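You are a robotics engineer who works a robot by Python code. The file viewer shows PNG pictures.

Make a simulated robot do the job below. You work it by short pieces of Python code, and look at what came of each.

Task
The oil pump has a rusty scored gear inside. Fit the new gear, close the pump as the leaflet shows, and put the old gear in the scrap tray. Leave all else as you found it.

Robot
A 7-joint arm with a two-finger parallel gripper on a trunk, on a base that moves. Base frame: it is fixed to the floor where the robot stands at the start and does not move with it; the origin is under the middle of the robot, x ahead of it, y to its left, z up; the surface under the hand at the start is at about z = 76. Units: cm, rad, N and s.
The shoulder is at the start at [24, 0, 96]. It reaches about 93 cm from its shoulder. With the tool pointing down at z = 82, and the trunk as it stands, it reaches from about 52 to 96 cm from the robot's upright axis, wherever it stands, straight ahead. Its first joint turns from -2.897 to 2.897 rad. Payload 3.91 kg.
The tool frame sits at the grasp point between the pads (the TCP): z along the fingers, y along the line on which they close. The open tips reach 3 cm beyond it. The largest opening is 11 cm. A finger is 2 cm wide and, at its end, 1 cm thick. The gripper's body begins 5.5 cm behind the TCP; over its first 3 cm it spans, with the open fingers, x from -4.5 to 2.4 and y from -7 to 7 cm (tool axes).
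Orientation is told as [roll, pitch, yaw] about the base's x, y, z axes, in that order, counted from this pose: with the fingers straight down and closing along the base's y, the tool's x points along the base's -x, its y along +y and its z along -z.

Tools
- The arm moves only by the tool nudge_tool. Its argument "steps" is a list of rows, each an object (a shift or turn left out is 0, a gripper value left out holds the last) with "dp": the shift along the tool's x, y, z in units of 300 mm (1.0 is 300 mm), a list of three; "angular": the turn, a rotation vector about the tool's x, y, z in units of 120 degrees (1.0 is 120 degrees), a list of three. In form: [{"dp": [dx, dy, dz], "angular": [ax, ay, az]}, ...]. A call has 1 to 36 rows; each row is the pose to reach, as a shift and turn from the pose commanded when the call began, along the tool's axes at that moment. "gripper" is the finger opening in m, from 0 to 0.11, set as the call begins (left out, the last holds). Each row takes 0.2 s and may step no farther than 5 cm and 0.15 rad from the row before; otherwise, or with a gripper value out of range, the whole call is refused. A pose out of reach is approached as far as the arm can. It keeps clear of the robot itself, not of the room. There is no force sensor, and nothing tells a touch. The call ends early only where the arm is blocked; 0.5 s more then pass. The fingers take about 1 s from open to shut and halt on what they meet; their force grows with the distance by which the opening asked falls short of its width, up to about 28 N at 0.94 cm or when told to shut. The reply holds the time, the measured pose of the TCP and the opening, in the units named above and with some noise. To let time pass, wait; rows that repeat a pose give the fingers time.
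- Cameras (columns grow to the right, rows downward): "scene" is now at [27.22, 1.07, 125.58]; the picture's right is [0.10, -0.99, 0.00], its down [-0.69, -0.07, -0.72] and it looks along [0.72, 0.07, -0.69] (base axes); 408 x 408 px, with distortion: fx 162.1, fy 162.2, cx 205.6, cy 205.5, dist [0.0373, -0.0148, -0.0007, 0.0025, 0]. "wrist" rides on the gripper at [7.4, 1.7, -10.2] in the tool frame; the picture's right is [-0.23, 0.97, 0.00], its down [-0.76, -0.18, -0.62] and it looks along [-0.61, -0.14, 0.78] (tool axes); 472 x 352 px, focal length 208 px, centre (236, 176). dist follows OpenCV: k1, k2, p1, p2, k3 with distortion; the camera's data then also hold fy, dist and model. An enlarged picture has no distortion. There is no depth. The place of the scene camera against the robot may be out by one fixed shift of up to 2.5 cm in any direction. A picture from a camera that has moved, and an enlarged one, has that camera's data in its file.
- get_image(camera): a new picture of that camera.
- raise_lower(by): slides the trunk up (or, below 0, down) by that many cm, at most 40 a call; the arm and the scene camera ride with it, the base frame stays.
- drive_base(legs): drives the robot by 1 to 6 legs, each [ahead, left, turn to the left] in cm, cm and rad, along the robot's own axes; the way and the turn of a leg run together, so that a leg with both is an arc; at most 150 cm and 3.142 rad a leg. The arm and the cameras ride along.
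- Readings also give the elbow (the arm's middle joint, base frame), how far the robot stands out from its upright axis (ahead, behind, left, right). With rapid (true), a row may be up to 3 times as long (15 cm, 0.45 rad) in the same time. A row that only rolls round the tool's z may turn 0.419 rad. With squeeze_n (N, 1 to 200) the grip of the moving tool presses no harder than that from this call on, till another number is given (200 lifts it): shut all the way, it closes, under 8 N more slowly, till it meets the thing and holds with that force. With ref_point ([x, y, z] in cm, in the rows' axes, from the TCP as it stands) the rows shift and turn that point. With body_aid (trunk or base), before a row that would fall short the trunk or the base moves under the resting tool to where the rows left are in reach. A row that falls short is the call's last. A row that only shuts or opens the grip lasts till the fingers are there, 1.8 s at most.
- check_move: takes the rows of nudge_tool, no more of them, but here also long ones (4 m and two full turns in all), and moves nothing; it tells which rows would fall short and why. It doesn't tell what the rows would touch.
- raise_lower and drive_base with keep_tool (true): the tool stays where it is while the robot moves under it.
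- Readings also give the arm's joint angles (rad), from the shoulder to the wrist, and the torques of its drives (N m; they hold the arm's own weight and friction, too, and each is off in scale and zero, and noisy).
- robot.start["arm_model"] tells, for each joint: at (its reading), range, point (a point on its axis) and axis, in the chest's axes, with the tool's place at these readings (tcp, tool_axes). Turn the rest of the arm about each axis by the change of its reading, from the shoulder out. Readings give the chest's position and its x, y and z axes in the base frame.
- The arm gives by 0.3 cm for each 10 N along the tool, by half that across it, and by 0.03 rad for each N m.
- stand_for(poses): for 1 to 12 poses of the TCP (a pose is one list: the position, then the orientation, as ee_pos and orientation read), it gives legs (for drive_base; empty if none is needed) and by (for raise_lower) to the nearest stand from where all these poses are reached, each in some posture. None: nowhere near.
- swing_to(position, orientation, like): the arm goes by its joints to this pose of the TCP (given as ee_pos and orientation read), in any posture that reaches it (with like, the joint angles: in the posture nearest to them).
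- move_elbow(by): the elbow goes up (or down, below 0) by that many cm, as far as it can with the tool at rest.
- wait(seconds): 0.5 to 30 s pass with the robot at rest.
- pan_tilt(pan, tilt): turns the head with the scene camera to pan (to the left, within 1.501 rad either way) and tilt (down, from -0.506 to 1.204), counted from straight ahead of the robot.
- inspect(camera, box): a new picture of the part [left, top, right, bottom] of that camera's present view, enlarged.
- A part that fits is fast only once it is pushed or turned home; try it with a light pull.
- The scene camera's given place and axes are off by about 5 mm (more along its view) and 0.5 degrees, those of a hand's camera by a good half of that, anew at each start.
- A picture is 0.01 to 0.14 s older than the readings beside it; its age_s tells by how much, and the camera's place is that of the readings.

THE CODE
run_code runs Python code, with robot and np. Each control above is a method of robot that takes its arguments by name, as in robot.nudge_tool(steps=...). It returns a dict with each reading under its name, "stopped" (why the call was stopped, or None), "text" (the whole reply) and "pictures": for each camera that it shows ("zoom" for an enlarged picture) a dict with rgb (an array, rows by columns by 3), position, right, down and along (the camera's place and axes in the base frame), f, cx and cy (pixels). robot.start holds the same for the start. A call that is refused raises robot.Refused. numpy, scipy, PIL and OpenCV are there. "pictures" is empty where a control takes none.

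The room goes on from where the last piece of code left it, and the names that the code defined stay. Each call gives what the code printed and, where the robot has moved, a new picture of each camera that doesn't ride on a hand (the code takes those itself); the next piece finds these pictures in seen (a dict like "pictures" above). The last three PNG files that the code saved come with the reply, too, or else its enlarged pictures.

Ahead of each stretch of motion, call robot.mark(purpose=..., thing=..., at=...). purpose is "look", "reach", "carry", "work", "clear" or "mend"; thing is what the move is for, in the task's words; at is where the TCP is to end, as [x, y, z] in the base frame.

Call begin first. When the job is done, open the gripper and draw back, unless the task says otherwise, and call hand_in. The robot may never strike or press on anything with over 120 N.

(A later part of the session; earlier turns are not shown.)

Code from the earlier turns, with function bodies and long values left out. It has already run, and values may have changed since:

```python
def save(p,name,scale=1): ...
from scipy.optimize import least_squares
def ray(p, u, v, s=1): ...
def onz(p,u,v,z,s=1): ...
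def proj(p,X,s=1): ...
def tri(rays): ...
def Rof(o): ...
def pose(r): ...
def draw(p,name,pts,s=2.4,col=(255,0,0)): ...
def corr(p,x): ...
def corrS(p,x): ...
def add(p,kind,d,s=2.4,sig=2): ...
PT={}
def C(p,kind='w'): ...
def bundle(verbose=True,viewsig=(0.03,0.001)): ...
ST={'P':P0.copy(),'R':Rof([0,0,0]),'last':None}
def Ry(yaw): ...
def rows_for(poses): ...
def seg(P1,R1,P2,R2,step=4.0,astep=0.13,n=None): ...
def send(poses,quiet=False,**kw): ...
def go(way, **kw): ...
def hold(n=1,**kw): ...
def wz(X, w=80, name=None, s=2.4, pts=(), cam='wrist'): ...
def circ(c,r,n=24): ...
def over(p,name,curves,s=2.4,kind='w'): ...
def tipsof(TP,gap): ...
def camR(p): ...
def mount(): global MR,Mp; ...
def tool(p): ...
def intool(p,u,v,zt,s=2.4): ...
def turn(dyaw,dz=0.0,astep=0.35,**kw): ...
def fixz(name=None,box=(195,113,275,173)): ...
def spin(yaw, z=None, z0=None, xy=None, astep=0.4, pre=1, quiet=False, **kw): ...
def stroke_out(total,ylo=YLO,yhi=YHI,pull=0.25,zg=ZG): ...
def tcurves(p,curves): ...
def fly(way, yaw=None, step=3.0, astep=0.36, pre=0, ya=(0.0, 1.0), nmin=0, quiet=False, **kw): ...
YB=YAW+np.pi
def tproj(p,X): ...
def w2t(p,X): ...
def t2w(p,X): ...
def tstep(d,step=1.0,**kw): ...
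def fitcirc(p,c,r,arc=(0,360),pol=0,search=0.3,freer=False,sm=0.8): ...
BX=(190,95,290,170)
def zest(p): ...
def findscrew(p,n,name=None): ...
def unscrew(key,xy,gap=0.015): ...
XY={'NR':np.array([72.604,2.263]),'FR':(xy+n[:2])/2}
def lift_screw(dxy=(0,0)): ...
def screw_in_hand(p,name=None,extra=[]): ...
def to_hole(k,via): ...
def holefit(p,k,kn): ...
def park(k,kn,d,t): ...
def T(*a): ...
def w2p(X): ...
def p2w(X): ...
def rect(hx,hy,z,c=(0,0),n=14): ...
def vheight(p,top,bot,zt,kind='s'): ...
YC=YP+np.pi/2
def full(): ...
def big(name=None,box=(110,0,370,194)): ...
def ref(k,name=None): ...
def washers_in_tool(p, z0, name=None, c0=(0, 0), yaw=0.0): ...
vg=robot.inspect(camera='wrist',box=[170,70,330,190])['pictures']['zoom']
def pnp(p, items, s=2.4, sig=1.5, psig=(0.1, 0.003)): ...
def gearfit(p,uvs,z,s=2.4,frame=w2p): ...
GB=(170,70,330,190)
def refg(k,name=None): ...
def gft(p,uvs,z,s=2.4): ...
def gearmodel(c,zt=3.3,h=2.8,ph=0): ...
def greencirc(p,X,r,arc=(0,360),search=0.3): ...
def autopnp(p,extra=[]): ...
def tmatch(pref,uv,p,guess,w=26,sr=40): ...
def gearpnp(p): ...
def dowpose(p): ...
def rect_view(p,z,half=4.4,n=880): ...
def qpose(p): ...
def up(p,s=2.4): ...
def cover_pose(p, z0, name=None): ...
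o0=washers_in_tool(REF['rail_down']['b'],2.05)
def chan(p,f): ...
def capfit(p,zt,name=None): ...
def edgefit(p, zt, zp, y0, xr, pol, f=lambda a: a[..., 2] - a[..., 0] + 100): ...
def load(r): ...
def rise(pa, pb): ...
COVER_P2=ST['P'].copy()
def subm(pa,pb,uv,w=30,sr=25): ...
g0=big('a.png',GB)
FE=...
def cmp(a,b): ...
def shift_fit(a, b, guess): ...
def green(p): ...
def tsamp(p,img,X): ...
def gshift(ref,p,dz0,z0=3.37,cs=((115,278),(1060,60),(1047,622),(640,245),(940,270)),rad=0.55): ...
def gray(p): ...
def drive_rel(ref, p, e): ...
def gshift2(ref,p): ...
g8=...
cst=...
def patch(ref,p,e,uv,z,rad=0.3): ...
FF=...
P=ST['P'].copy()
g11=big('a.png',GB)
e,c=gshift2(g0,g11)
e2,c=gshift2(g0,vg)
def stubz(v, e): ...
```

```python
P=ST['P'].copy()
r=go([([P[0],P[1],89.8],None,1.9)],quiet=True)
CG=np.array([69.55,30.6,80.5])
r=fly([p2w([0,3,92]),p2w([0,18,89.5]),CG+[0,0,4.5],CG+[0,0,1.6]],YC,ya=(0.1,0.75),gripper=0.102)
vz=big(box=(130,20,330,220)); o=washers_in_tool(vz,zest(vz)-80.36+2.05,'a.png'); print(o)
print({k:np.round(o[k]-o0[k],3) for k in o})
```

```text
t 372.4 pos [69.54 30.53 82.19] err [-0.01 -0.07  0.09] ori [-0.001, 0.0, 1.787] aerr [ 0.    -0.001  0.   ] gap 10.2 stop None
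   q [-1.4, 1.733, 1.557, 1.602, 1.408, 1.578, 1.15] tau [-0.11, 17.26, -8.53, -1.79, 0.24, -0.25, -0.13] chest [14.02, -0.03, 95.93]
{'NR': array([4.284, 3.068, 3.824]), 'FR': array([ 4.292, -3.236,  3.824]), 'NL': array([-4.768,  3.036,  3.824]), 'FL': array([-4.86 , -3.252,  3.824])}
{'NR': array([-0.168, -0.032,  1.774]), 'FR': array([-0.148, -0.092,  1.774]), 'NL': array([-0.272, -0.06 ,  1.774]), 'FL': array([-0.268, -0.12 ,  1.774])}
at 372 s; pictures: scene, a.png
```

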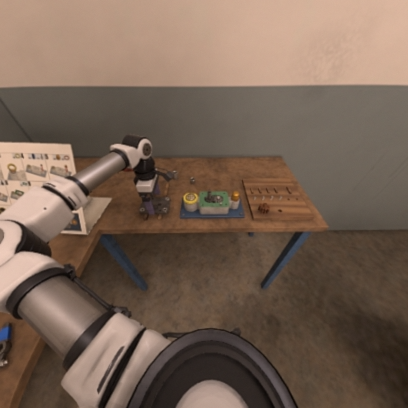

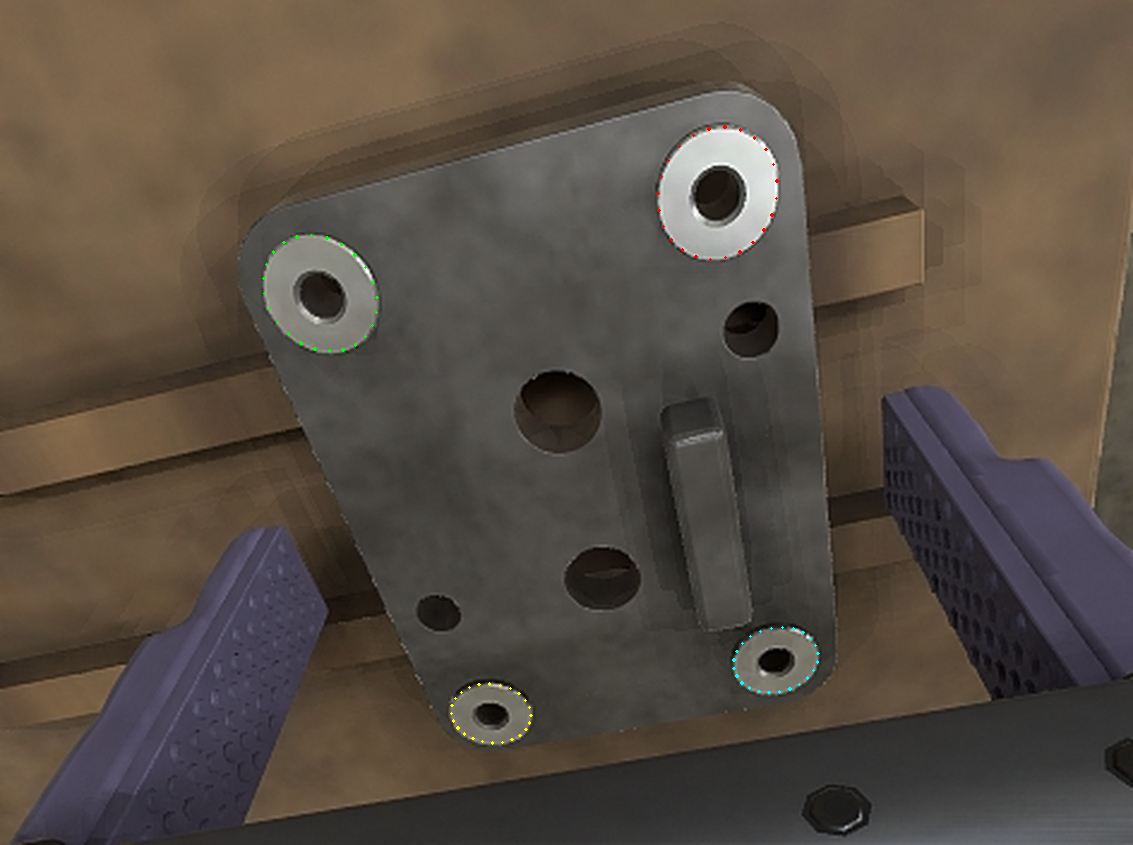

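```python
d=ST['R']@np.array([-0.1,-0.05,0]); CG=np.array([69.55+d[0],30.6+d[1],80.5])
r=go([(CG,None,0.8)],quiet=True); r=hold(1,gripper=0.0)
vz=big(box=(130,20,330,220))
def wfit(vz,name=None):
    # height and place of the washers in the hand, from their known spacing
    z=2.05
    for i in range(3):
        o=washers_in_tool(vz,z,name if i==2 else None); A=np.array([o[k][:2] for k in o]); B=np.array([o0[k][:2] for k in o])
        sc=np.sqrt(((A-A.mean(0))**2).sum()/((B-B.mean(0))**2).sum()); z=(z+10.2)/sc-10.2
    o=washers_in_tool(vz,z); return z,{k:np.round((o[k]-o0[k])[:2],3) for k in o}
zw,dw=wfit(vz,'a.png'); print(zw,dw)
if 8.6<r['finger_gap']<8.9:
    dm=np.mean(list(dw.values()),0); off=-(ST['R']@np.array([dm[0],dm[1],0]))
    SEAT=np.array([74.66,7.325,84.35])+off+[0,0,zw-2.05]; print(SEAT)
    robot.mark(purpose='carry',thing='pump cover',at=list(SEAT))
    r=fly([CG+[0,0,1.5],p2w([0,22,86.5]),p2w([0,12,90.8]),[SEAT[0],SEAT[1],90.6],[SEAT[0],SEAT[1],89.8]],step=2.2)
    vz=big(box=(130,20,330,220)); print(wfit(vz,'b.png'))
    vc=big(box=(150,0,310,90)); print(capfit(vc,zest(vc),'c.png'),'target',8.32+dm[0],-0.02+dm[1])
```

```text
t 374.9 pos [69.64 30.47 80.33] err [ 0.063 -0.238 -0.17 ] ori [0.001, 0.0, 1.787] aerr [-0.     0.001  0.   ] gap 8.78 stop None
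   q [-1.398, 1.712, 1.58, 1.604, 1.429, 1.557, 1.15] tau [-0.45, 19.34, -10.07, -1.63, 0.11, -0.42, 0.0] chest [14.03, -0.02, 95.93]
1.955742124138224 {'NR': array([-0.052,  0.024]), 'FR': array([-0.036,  0.032]), 'NL': array([-0.032, -0.02 ]), 'FL': array([-0.052, -0.02 ])}
[74.673  7.284 84.256]
t 379.1 pos [74.79  7.32 89.73] err [ 0.117  0.036 -0.07 ] ori [0.001, 0.0, 1.787] aerr [-0.     0.001  0.   ] gap 8.78 stop None
   q [-1.025, 1.885, 1.478, 1.684, 1.248, 1.621, 0.672] tau [0.51, 18.89, -11.87, -4.51, 0.11, -0.19, 0.03] chest [14.02, -0.07, 95.86]
(np.float64(1.962877873444647), {'NR': array([-0.048,  0.028]), 'FR': array([-0.04 ,  0.028]), 'NL': array([-0.044, -0.024]), 'FL': array([-0.048, -0.012])})
(array([8.284, 0.072, 5.49 ]), np.float64(0.89), np.float64(0.542)) target 8.277000000000001 -0.016
at 379 s; pictures: scene, a.png, b.png, c.png
```

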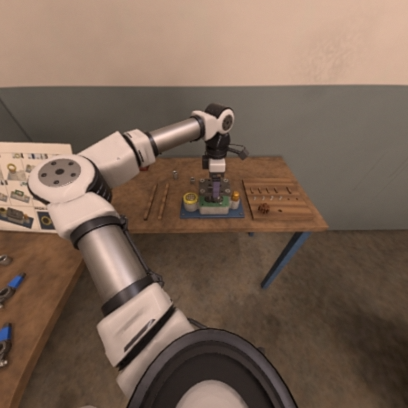

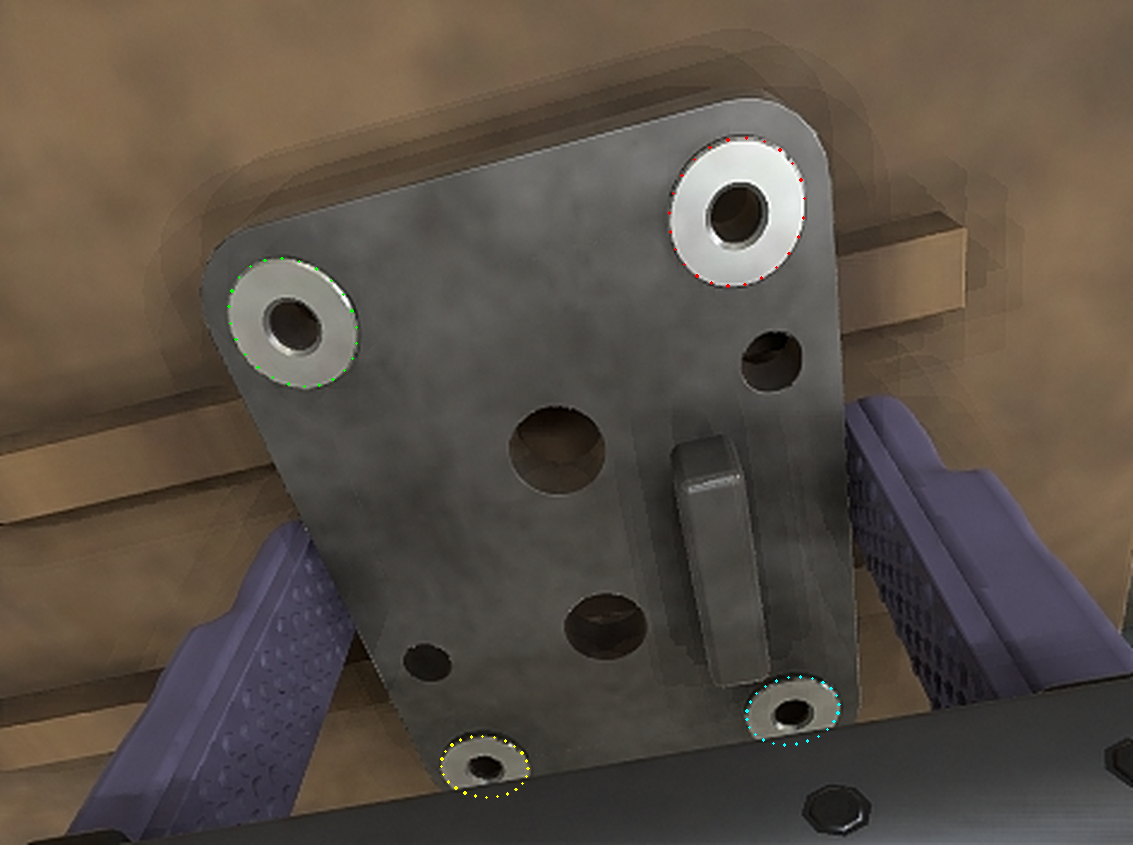

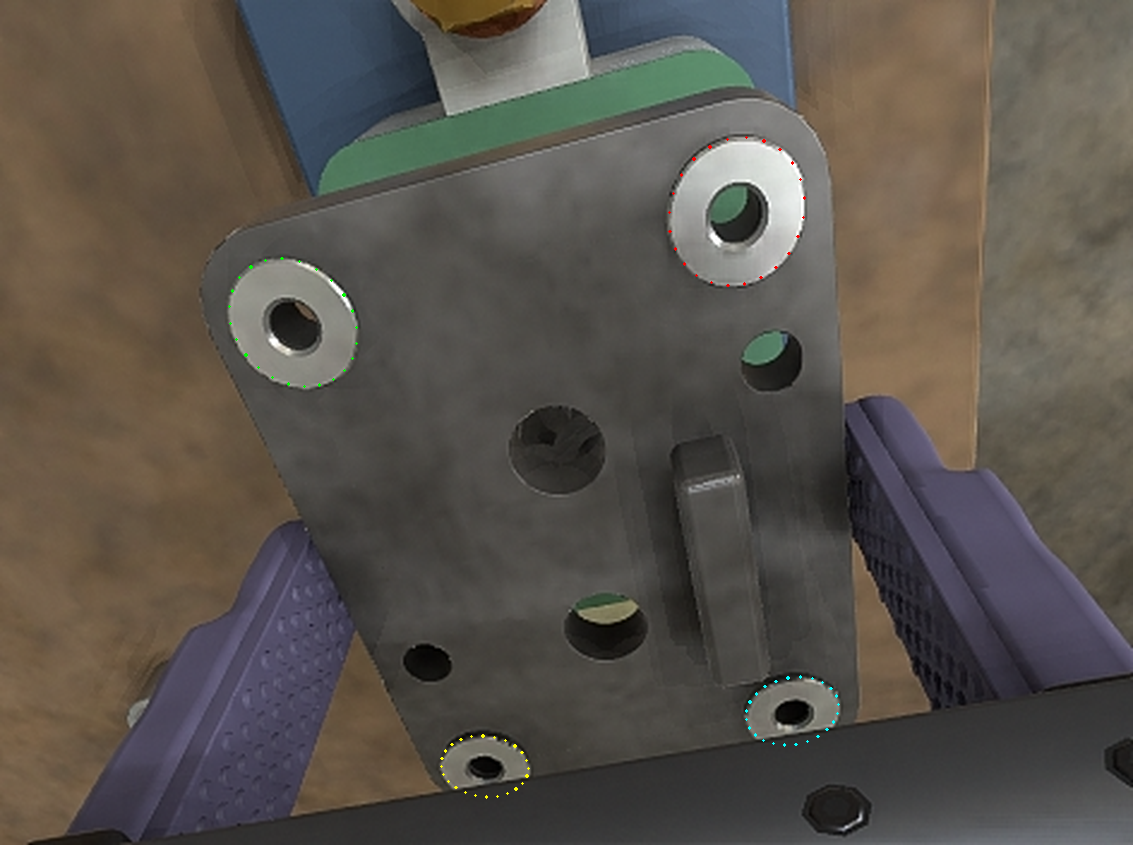

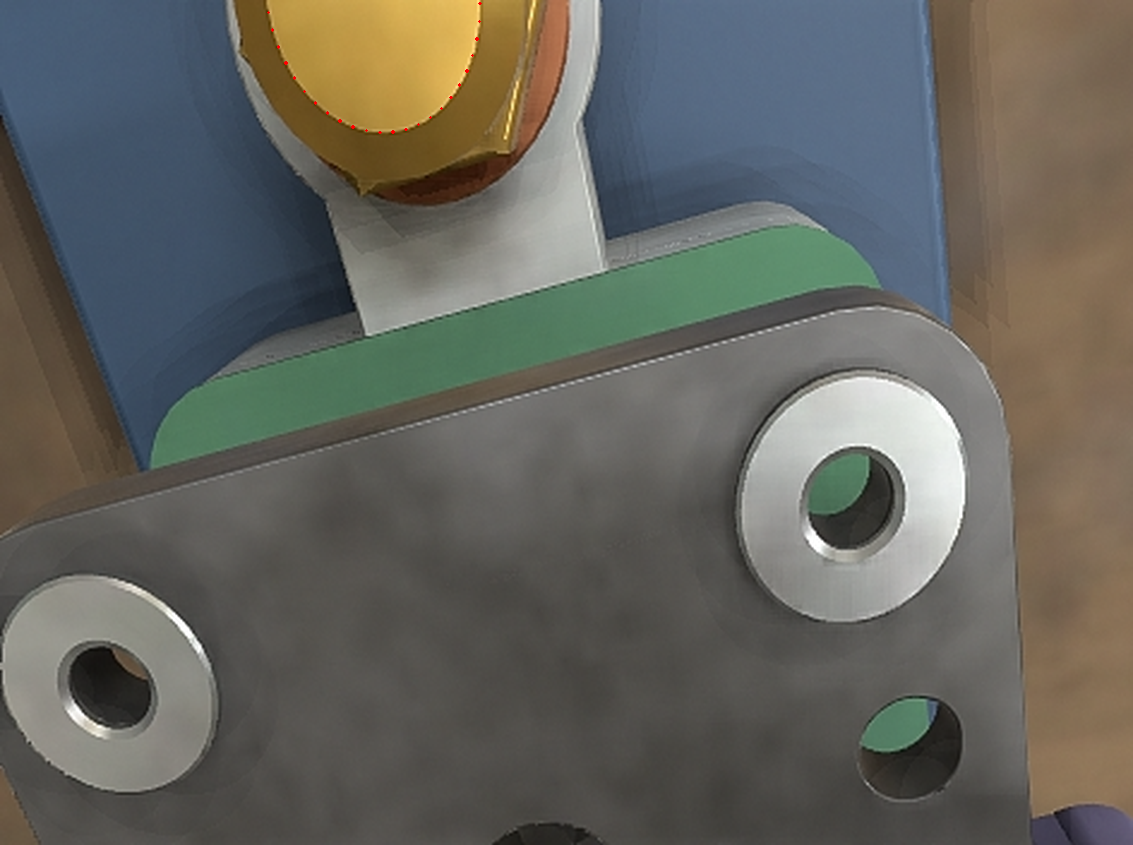

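```python
TG=np.array([8.277,0.015])
P=ST['P']+ST['R']@np.array([0.0,0.05,0])
r=go([([P[0],P[1],89.2],None,0.6),([P[0],P[1],87.4],None,0.45),([P[0],P[1],85.9],None,0.75)]); print(load(r))
vz=big(box=(130,20,330,220)); print(wfit(vz,'a.png'))
vc=big(box=(150,0,310,90)); c=capfit(vc,zest(vc),'b.png'); print(c,c[0][:2]-TG)
```

```text
t 381.1 pos [74.58  7.23 85.94] err [-0.044 -0.043  0.04 ] ori [0.001, 0.002, 1.787] aerr [-0.002  0.001  0.   ] gap 8.78 stop None
   q [-1.03, 1.84, 1.529, 1.726, 1.299, 1.567, 0.653] tau [0.27, 19.28, -12.29, -3.85, 0.15, -0.03, -0.08] chest [14.02, -0.07, 95.86]
31.57
(np.float64(1.9581496531376228), {'NR': array([-0.048,  0.028]), 'FR': array([-0.036,  0.032]), 'NL': array([-0.048, -0.02 ]), 'FL': array([-0.044, -0.016])})
(array([ 8.284, -0.004,  1.631]), np.float64(0.886), np.float64(0.591)) [ 0.007 -0.019]
at 381 s; pictures: scene, a.png, b.png
```

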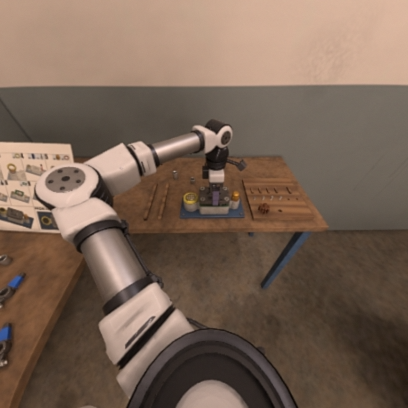

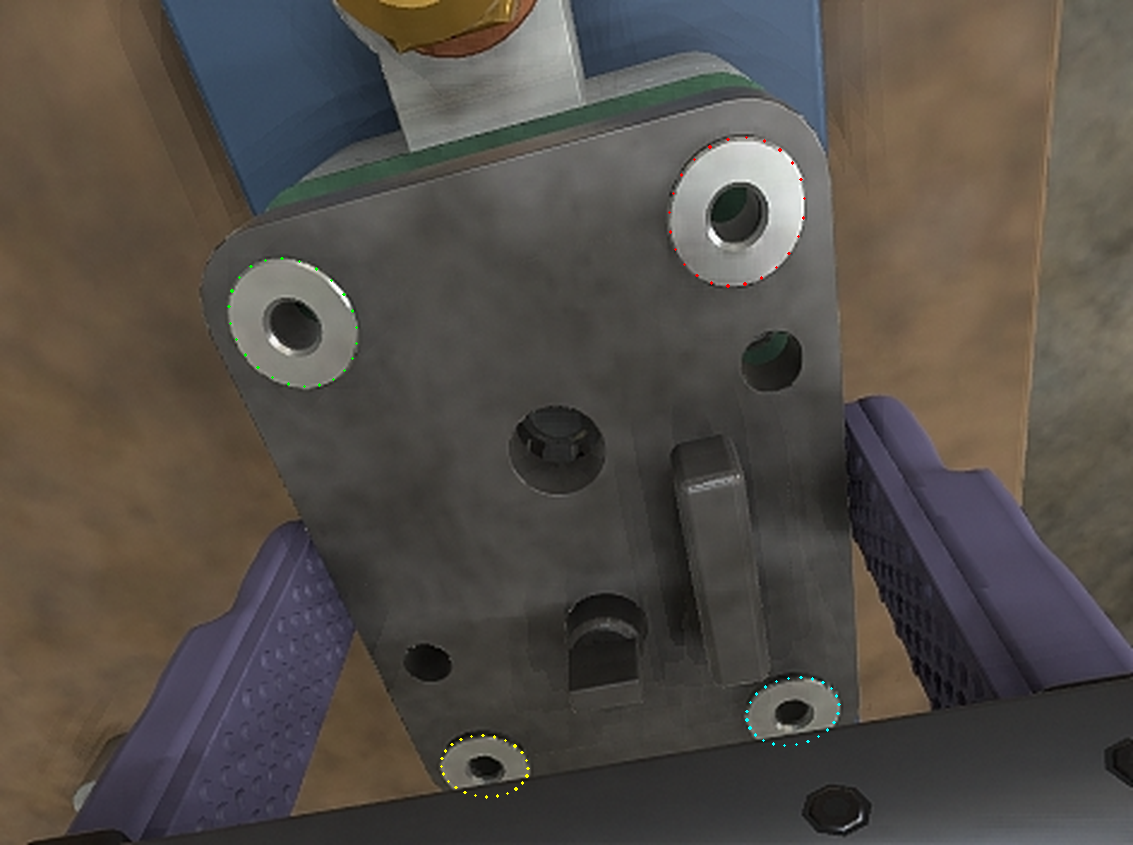

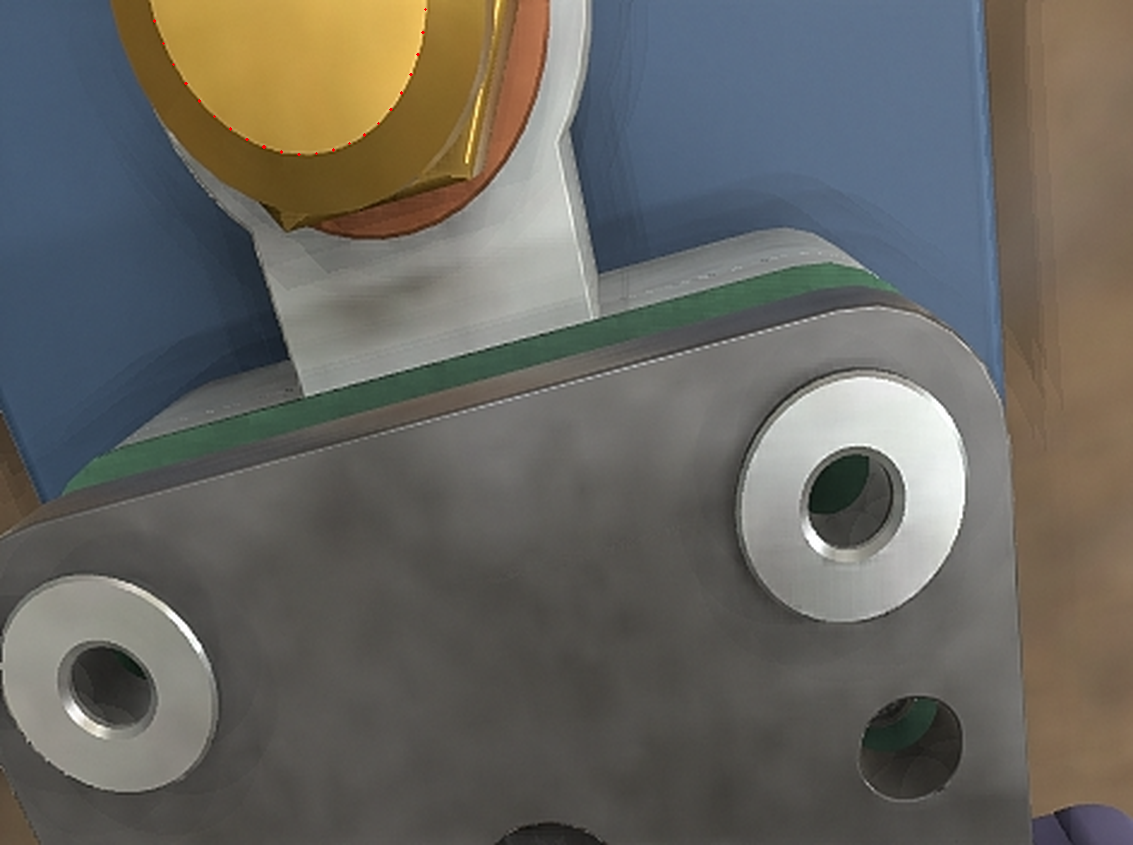

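```python
P=ST['P'].copy()
r=go([([P[0],P[1],85.2],None,0.24),([P[0],P[1],84.6],None,0.3)]); print(load(r))
if load(r)>27:
    robot.mark(purpose='work',thing='pump cover',at=[P[0],P[1],84.26])
    r=go([([P[0],P[1],83.45],None,0.23),([P[0],P[1],83.45],None,1)]); print(load(r))
cv0=big(box=(130,20,330,220)); print(wfit(cv0,'a.png'))
s=wz(p2w([0,0,82]),45,'b.png',cam='scene')
```

```text
t 382.5 pos [74.74  7.24 84.79] err [ 0.116 -0.033  0.19 ] ori [0.002, 0.0, 1.788] aerr [-0.     0.002  0.001] gap 8.78 stop None
   q [-1.026, 1.824, 1.548, 1.731, 1.316, 1.552, 0.651] tau [0.68, 18.45, -12.38, -4.06, 0.36, -0.46, -0.05] chest [14.01, -0.08, 95.86]
30.83
t 383.8 pos [74.77  7.25 84.39] err [ 0.146 -0.023  0.94 ] ori [0.0, 0.0, 1.786] aerr [ 0.     0.    -0.001] gap 8.78 stop None
   q [-1.026, 1.819, 1.555, 1.733, 1.323, 1.546, 0.651] tau [1.24, 13.49, -4.09, -0.54, -0.43, 0.15, -0.15] chest [13.86, -0.07, 95.92]
17.58
(np.float64(1.9588497923736217), {'NR': array([-0.048,  0.028]), 'FR': array([-0.036,  0.032]), 'NL': array([-0.04, -0.02]), 'FL': array([-0.044, -0.02 ])})
at 384 s; pictures: scene, a.png, b.png
```

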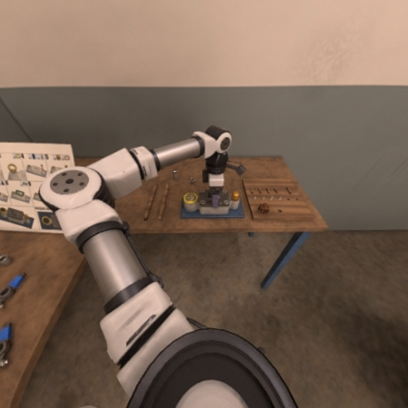

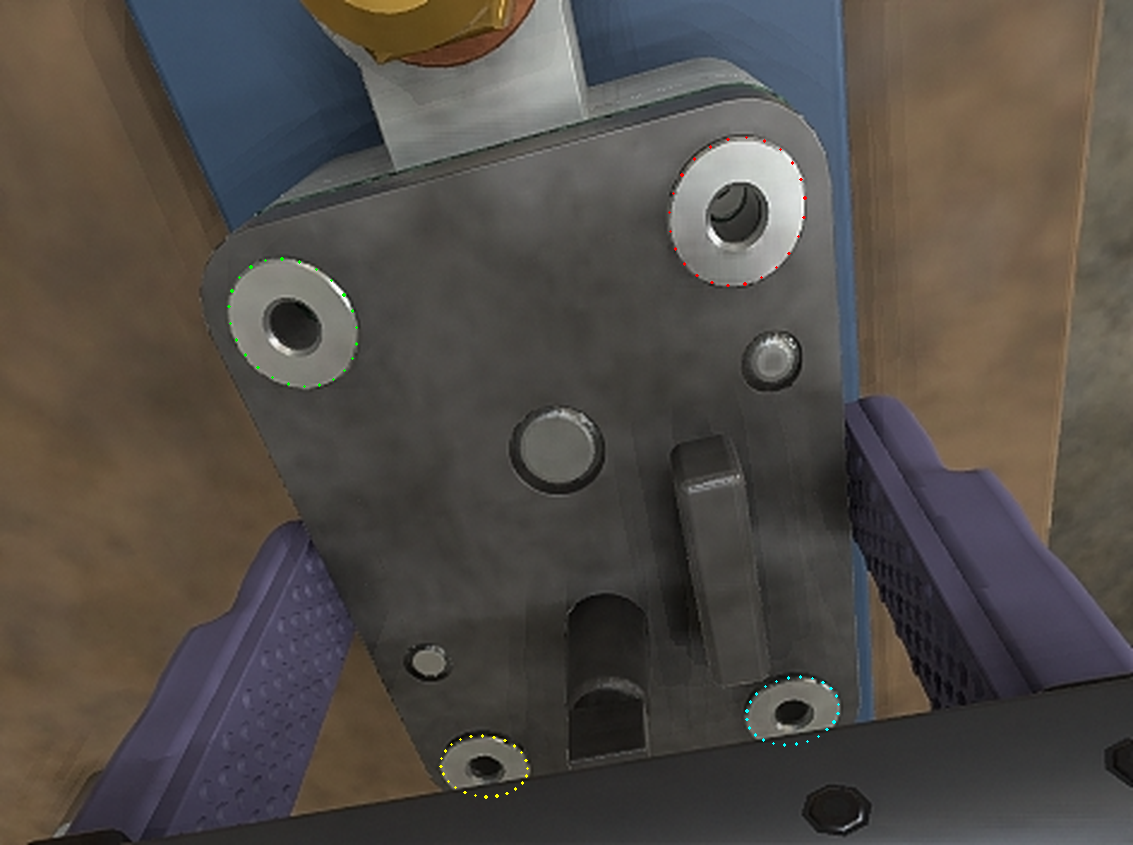

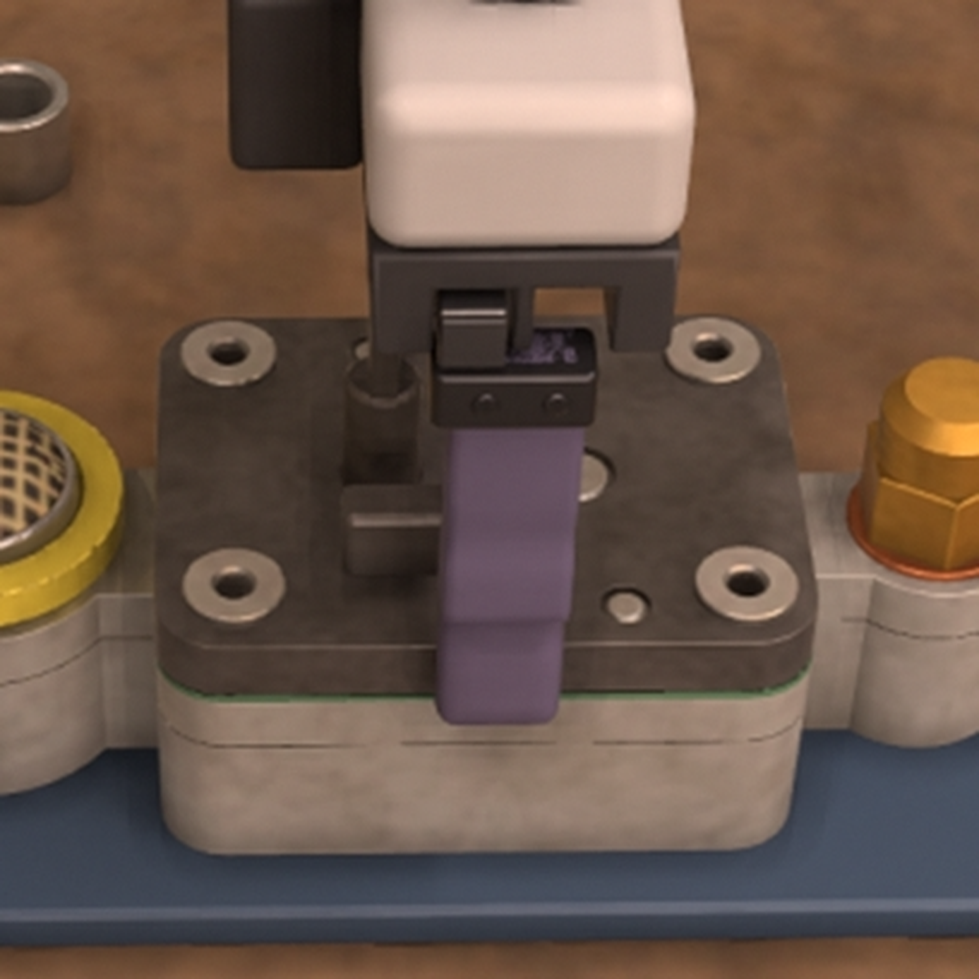

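```python
P=ST['P'].copy()
r=go([([P[0],P[1],84.25],None,0.4),([P[0],P[1],84.48],None,0.08)]); print(load(r))
cv1=big(box=(130,20,330,220)); print(wfit(cv1)); save(cv1,'a.png',2.4)
for n,uv in {'shoulder':(605,690),'stub':(557,450),'dowel':(772,360),'cap':(440,45),'washer':(738,212)}.items(): print(n,subm(cv0,cv1,uv,w=30,sr=14))
for k in ['vc0','vc1','vc2','vc3','vc3b','v0','v1_']:
    v=globals()[k]; print(k,np.round(tool(v)[0],2),round(v['f']),round(v['cx']),round(v['cy']))
print(cv1['f'],cv1['cx'],cv1['cy'])
```

```text
t 385.0 pos [74.76  7.24 84.39] err [ 0.136 -0.033 -0.09 ] ori [-0.001, 0.0, 1.786] aerr [ 0.    -0.001 -0.001] gap 8.78 stop None
   q [-1.03, 1.82, 1.552, 1.737, 1.321, 1.546, 0.649] tau [-0.85, 20.2, -13.78, -2.34, -0.38, 0.51, -0.2] chest [14.09, -0.09, 95.83]
33.98
(np.float64(1.9619822117259087), {'NR': array([-0.048,  0.028]), 'FR': array([-0.04 ,  0.028]), 'NL': array([-0.04, -0.02]), 'FL': array([-0.048, -0.016])})
shoulder [-0.38  0.18  0.99]
stub [-0.55  0.09  0.97]
dowel [-0.35  0.12  0.98]
cap [0.15 0.32 0.97]
washer [-0.04  0.02  1.  ]
vc0 [74.58  7.42 86.25] 377 229 265
vc1 [69.57 30.54 82.24] 377 229 210
vc2 [69.33 30.45 80.48] 377 229 210
vc3 [74.56  7.2  89.88] 377 229 319
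vc3b [74.56  7.2  89.88] 377 229 210
v0 [74.58  7.3  84.53] 377 229 319
v1_ [74.58  7.31 84.53] 377 229 319
366.1 246.6 274.6
at 385 s; pictures: scene, a.png
```

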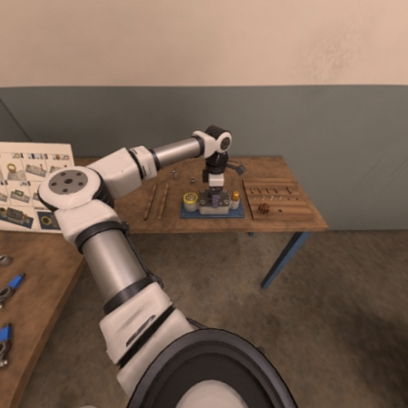

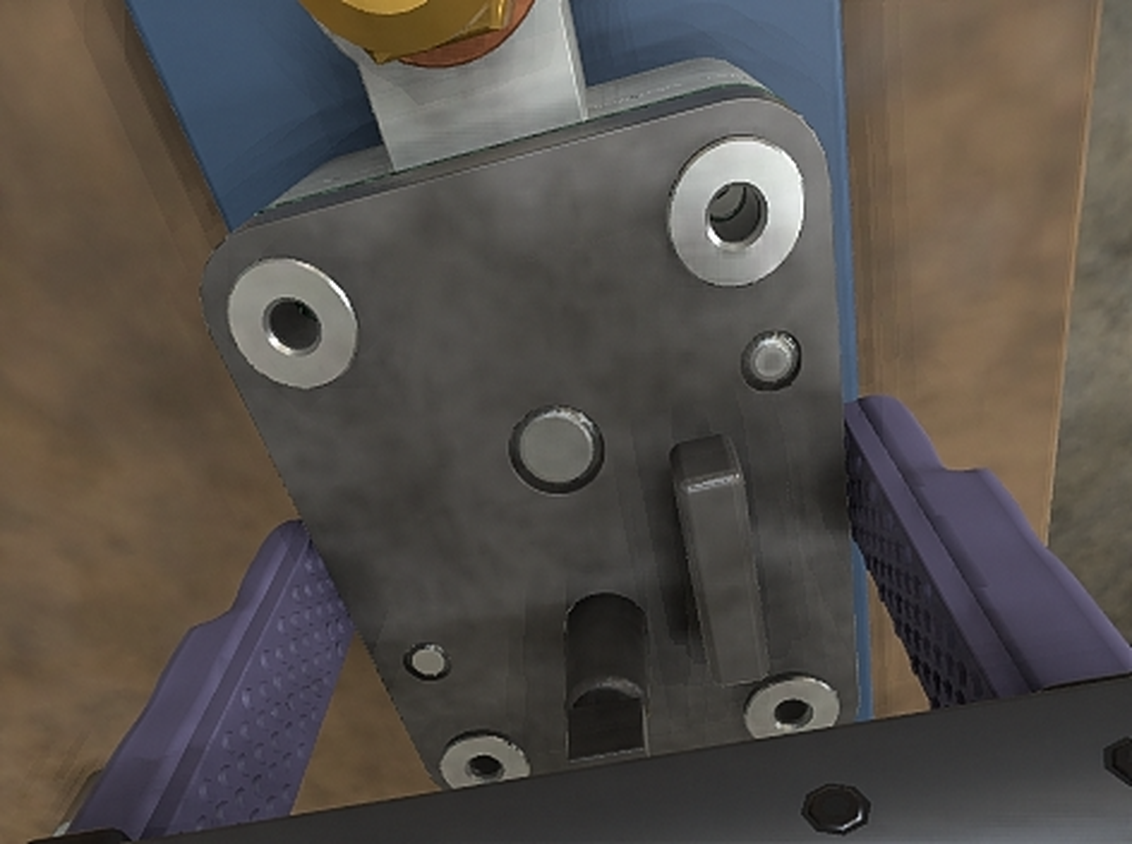

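```python
P=ST['P'].copy()
robot.mark(purpose='clear',thing='pump cover',at=[P[0],P[1],88.6])
r=go([([P[0],P[1],84.2],None,0.3)],quiet=True)
r=send([(ST['P'].copy(),ST['R'])]+[(np.array([P[0],P[1],h]),ST['R']) for h in (85.0,86.6,88.6)],gripper=0.102,quiet=True)
cv2_=big('a.png',box=(150,20,310,170))
def headpos(k):
    h=PT[k]; return np.array([h[0],h[1],79.12])
sc=wz(np.mean([headpos(k) for k in ('h1','h2','h3','h4')],0)-[0,0,0.8],40,'b.png',cam='scene')
h=PT['h1']; robot.mark(purpose='reach',thing='NR cover screw',at=[h[0],h[1],81.7])
r=fly([p2w([1.2,-4,90.6]),[h[0]-0.8,h[1]+2.0,87.5],[h[0],h[1],82.9]],YB,ya=(0.1,0.85),gripper=0.019)
v=fixz(box=BX); g=w2t(v,headpos('h1')); g[2]=zest(v)-79.12; c=fitcirc(v,g,0.436,search=0.4); print(g,c); over(v,'c.png',tcurves(v,[circ(c[0],c[1])]))
```

```text
t 391.3 pos [81.36 -9.29 82.9 ] err [ 0.002 -0.136  0.   ] ori [-0.002, -0.001, -2.928] aerr [ 0.002  0.001 -0.002] gap 1.93 stop None
   q [-0.559, 1.881, 1.735, 1.447, 1.239, 1.456, -1.056] tau [-0.45, 18.11, -8.4, -3.61, 0.09, -0.17, -0.07] chest [14.01, -0.07, 95.81]
[ 0.045 -0.269  3.783] (array([-0.175, -0.181,  3.783]), np.float64(0.436), np.float64(0.63))
at 391 s; pictures: scene, a.png, b.png, c.png
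```

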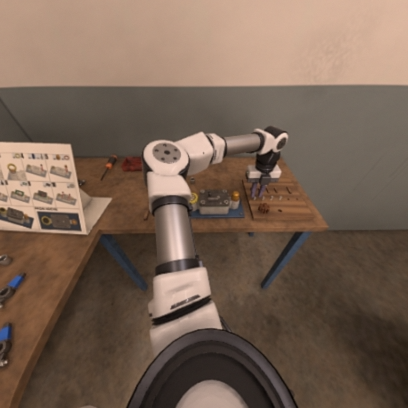

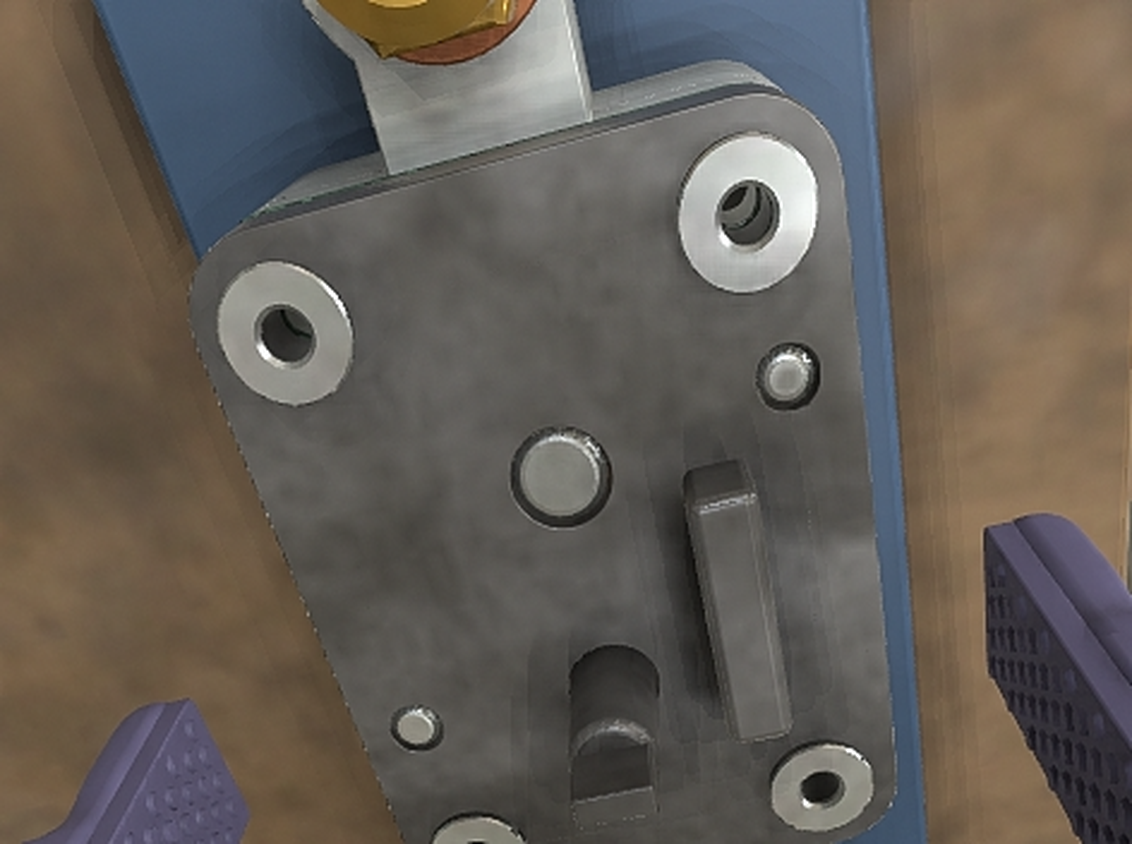

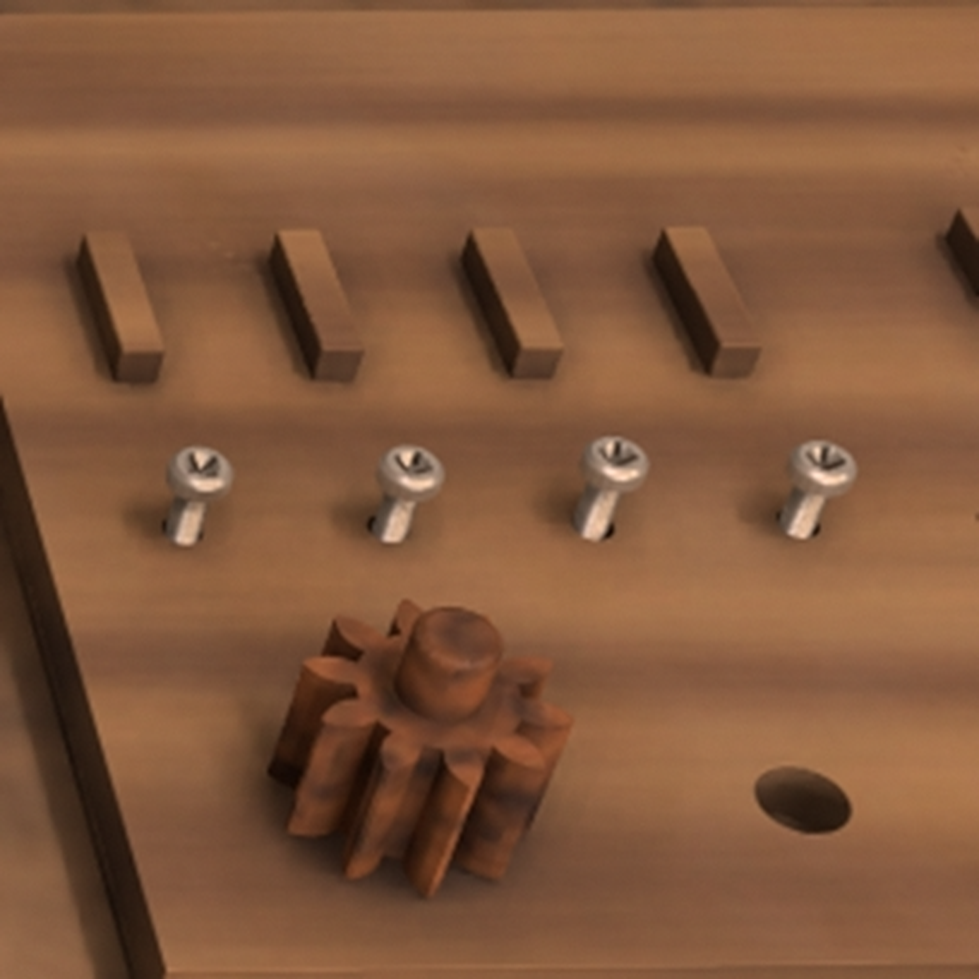

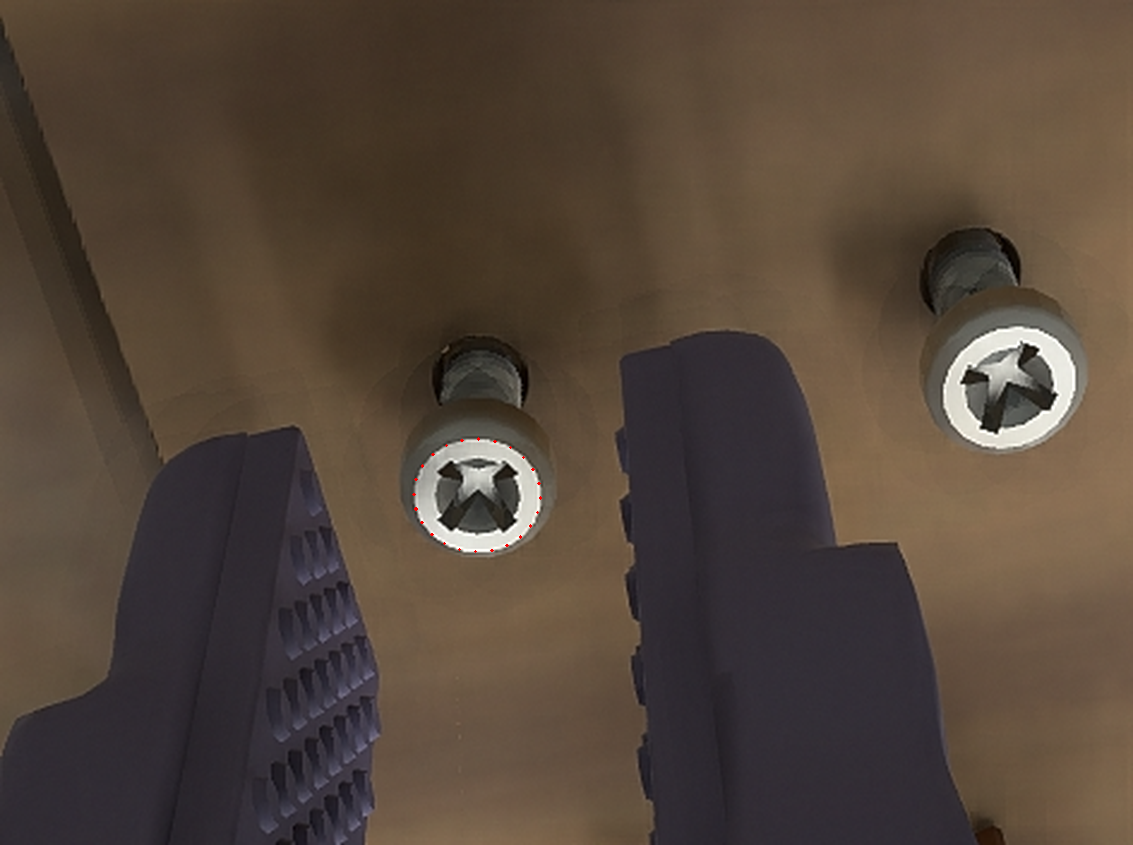

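```python
def pick(c):
    d=ST['R']@np.array([0.85*(c[0]-0.03),0.85*(c[1]+0.02),0]); P=ST['P']+d
    go([([P[0],P[1],81.68],None,0.65)],quiet=True); r=hold(1,gripper=0.0)
    return r
r=pick(c[0])
if 0.88<r['finger_gap']<1.06:
    robot.mark(purpose='carry',thing='NR cover screw',at=[XY['NR'][0],XY['NR'][1],85.98])
    P=ST['P'].copy(); r=go([(P+[0,0,0.4],None,0.4),(P+[0,0,1.2],None,0.8),(P+[0,0,3.0],None,1.8)],quiet=True)
v=fixz(box=BX); hd,tp=screw_in_hand(v,'a.png')
```

```text
t 392.9 pos [81.18 -9.17 81.61] err [ 0.021 -0.112 -0.07 ] ori [0.0, -0.001, -2.928] aerr [-0.     0.001 -0.002] gap 0.95 stop None
   q [-0.564, 1.869, 1.747, 1.463, 1.251, 1.436, -1.063] tau [0.28, 18.47, -8.67, -3.0, 0.15, -0.1, -0.1] chest [14.01, -0.07, 95.81]
head (array([ 0.006, -0.032,  2.56 ]), np.float64(0.436), np.float64(0.56)) tip (array([ 0.074, -0.04 ,  5.1  ]), np.float64(0.29), np.float64(0.369))
at 394 s; pictures: scene, a.png
```

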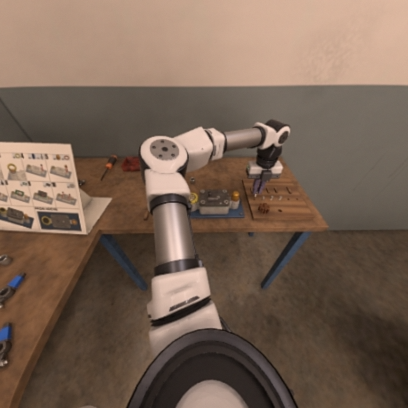

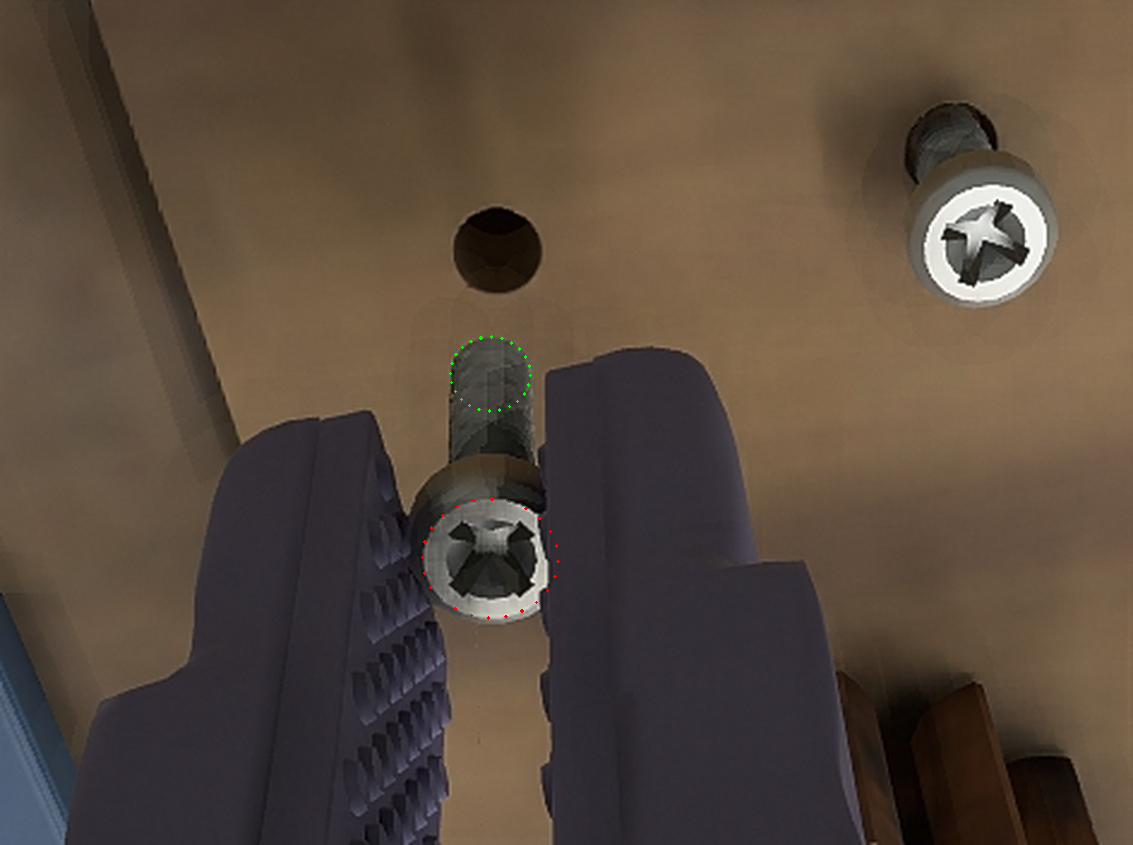

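```python
def washerfit(p,n,name=None,tp=None):
    g=w2t(p,n); g[2]=zest(p)-82.47
    cw=fitcirc(p,g,0.9,search=0.4,pol=-1,freer=True)
    print('washer',cw,'guess',np.round(g,2))
    if name: over(p,name,tcurves(p,[circ(cw[0],cw[1]),circ(cw[0],0.35)]+([circ(tp,0.29),circ([tp[0],tp[1],cw[0][2]],0.29)] if tp is not None else [])))
    return cw[0]
xy=XY['NR']
r=fly([[ST['P'][0]-0.5,ST['P'][1]+0.8,88.5],p2w([0.3,-11.5,91.6]),[xy[0]+0.5,xy[1]-1.0,90.6],[xy[0],xy[1],88.1]],5.1,ya=(0.1,0.9))
v=fixz(box=BX); w_=washerfit(v,PT['NR'],'a.png',tp); print(w_-tp)
save(v,'b.png',2.4)
```

```text
t 397.7 pos [72.5   2.24 87.88] err [-0.104 -0.023 -0.22 ] ori [0.0, -0.002, -1.184] aerr [-0.002 -0.001 -0.001] gap 0.95 stop None
   q [-0.99, 1.93, 1.529, 1.805, 1.211, 1.527, -2.772] tau [0.05, 15.93, -8.72, -3.25, 0.06, -0.15, -0.08] chest [14.01, -0.07, 95.89]
washer (array([-0.002, -0.065,  5.55 ]), np.float64(0.888), np.float64(0.396)) guess [ 0.15 -0.05  5.55]
[-0.076 -0.025  0.45 ]
at 398 s; pictures: scene, a.png, b.png
```

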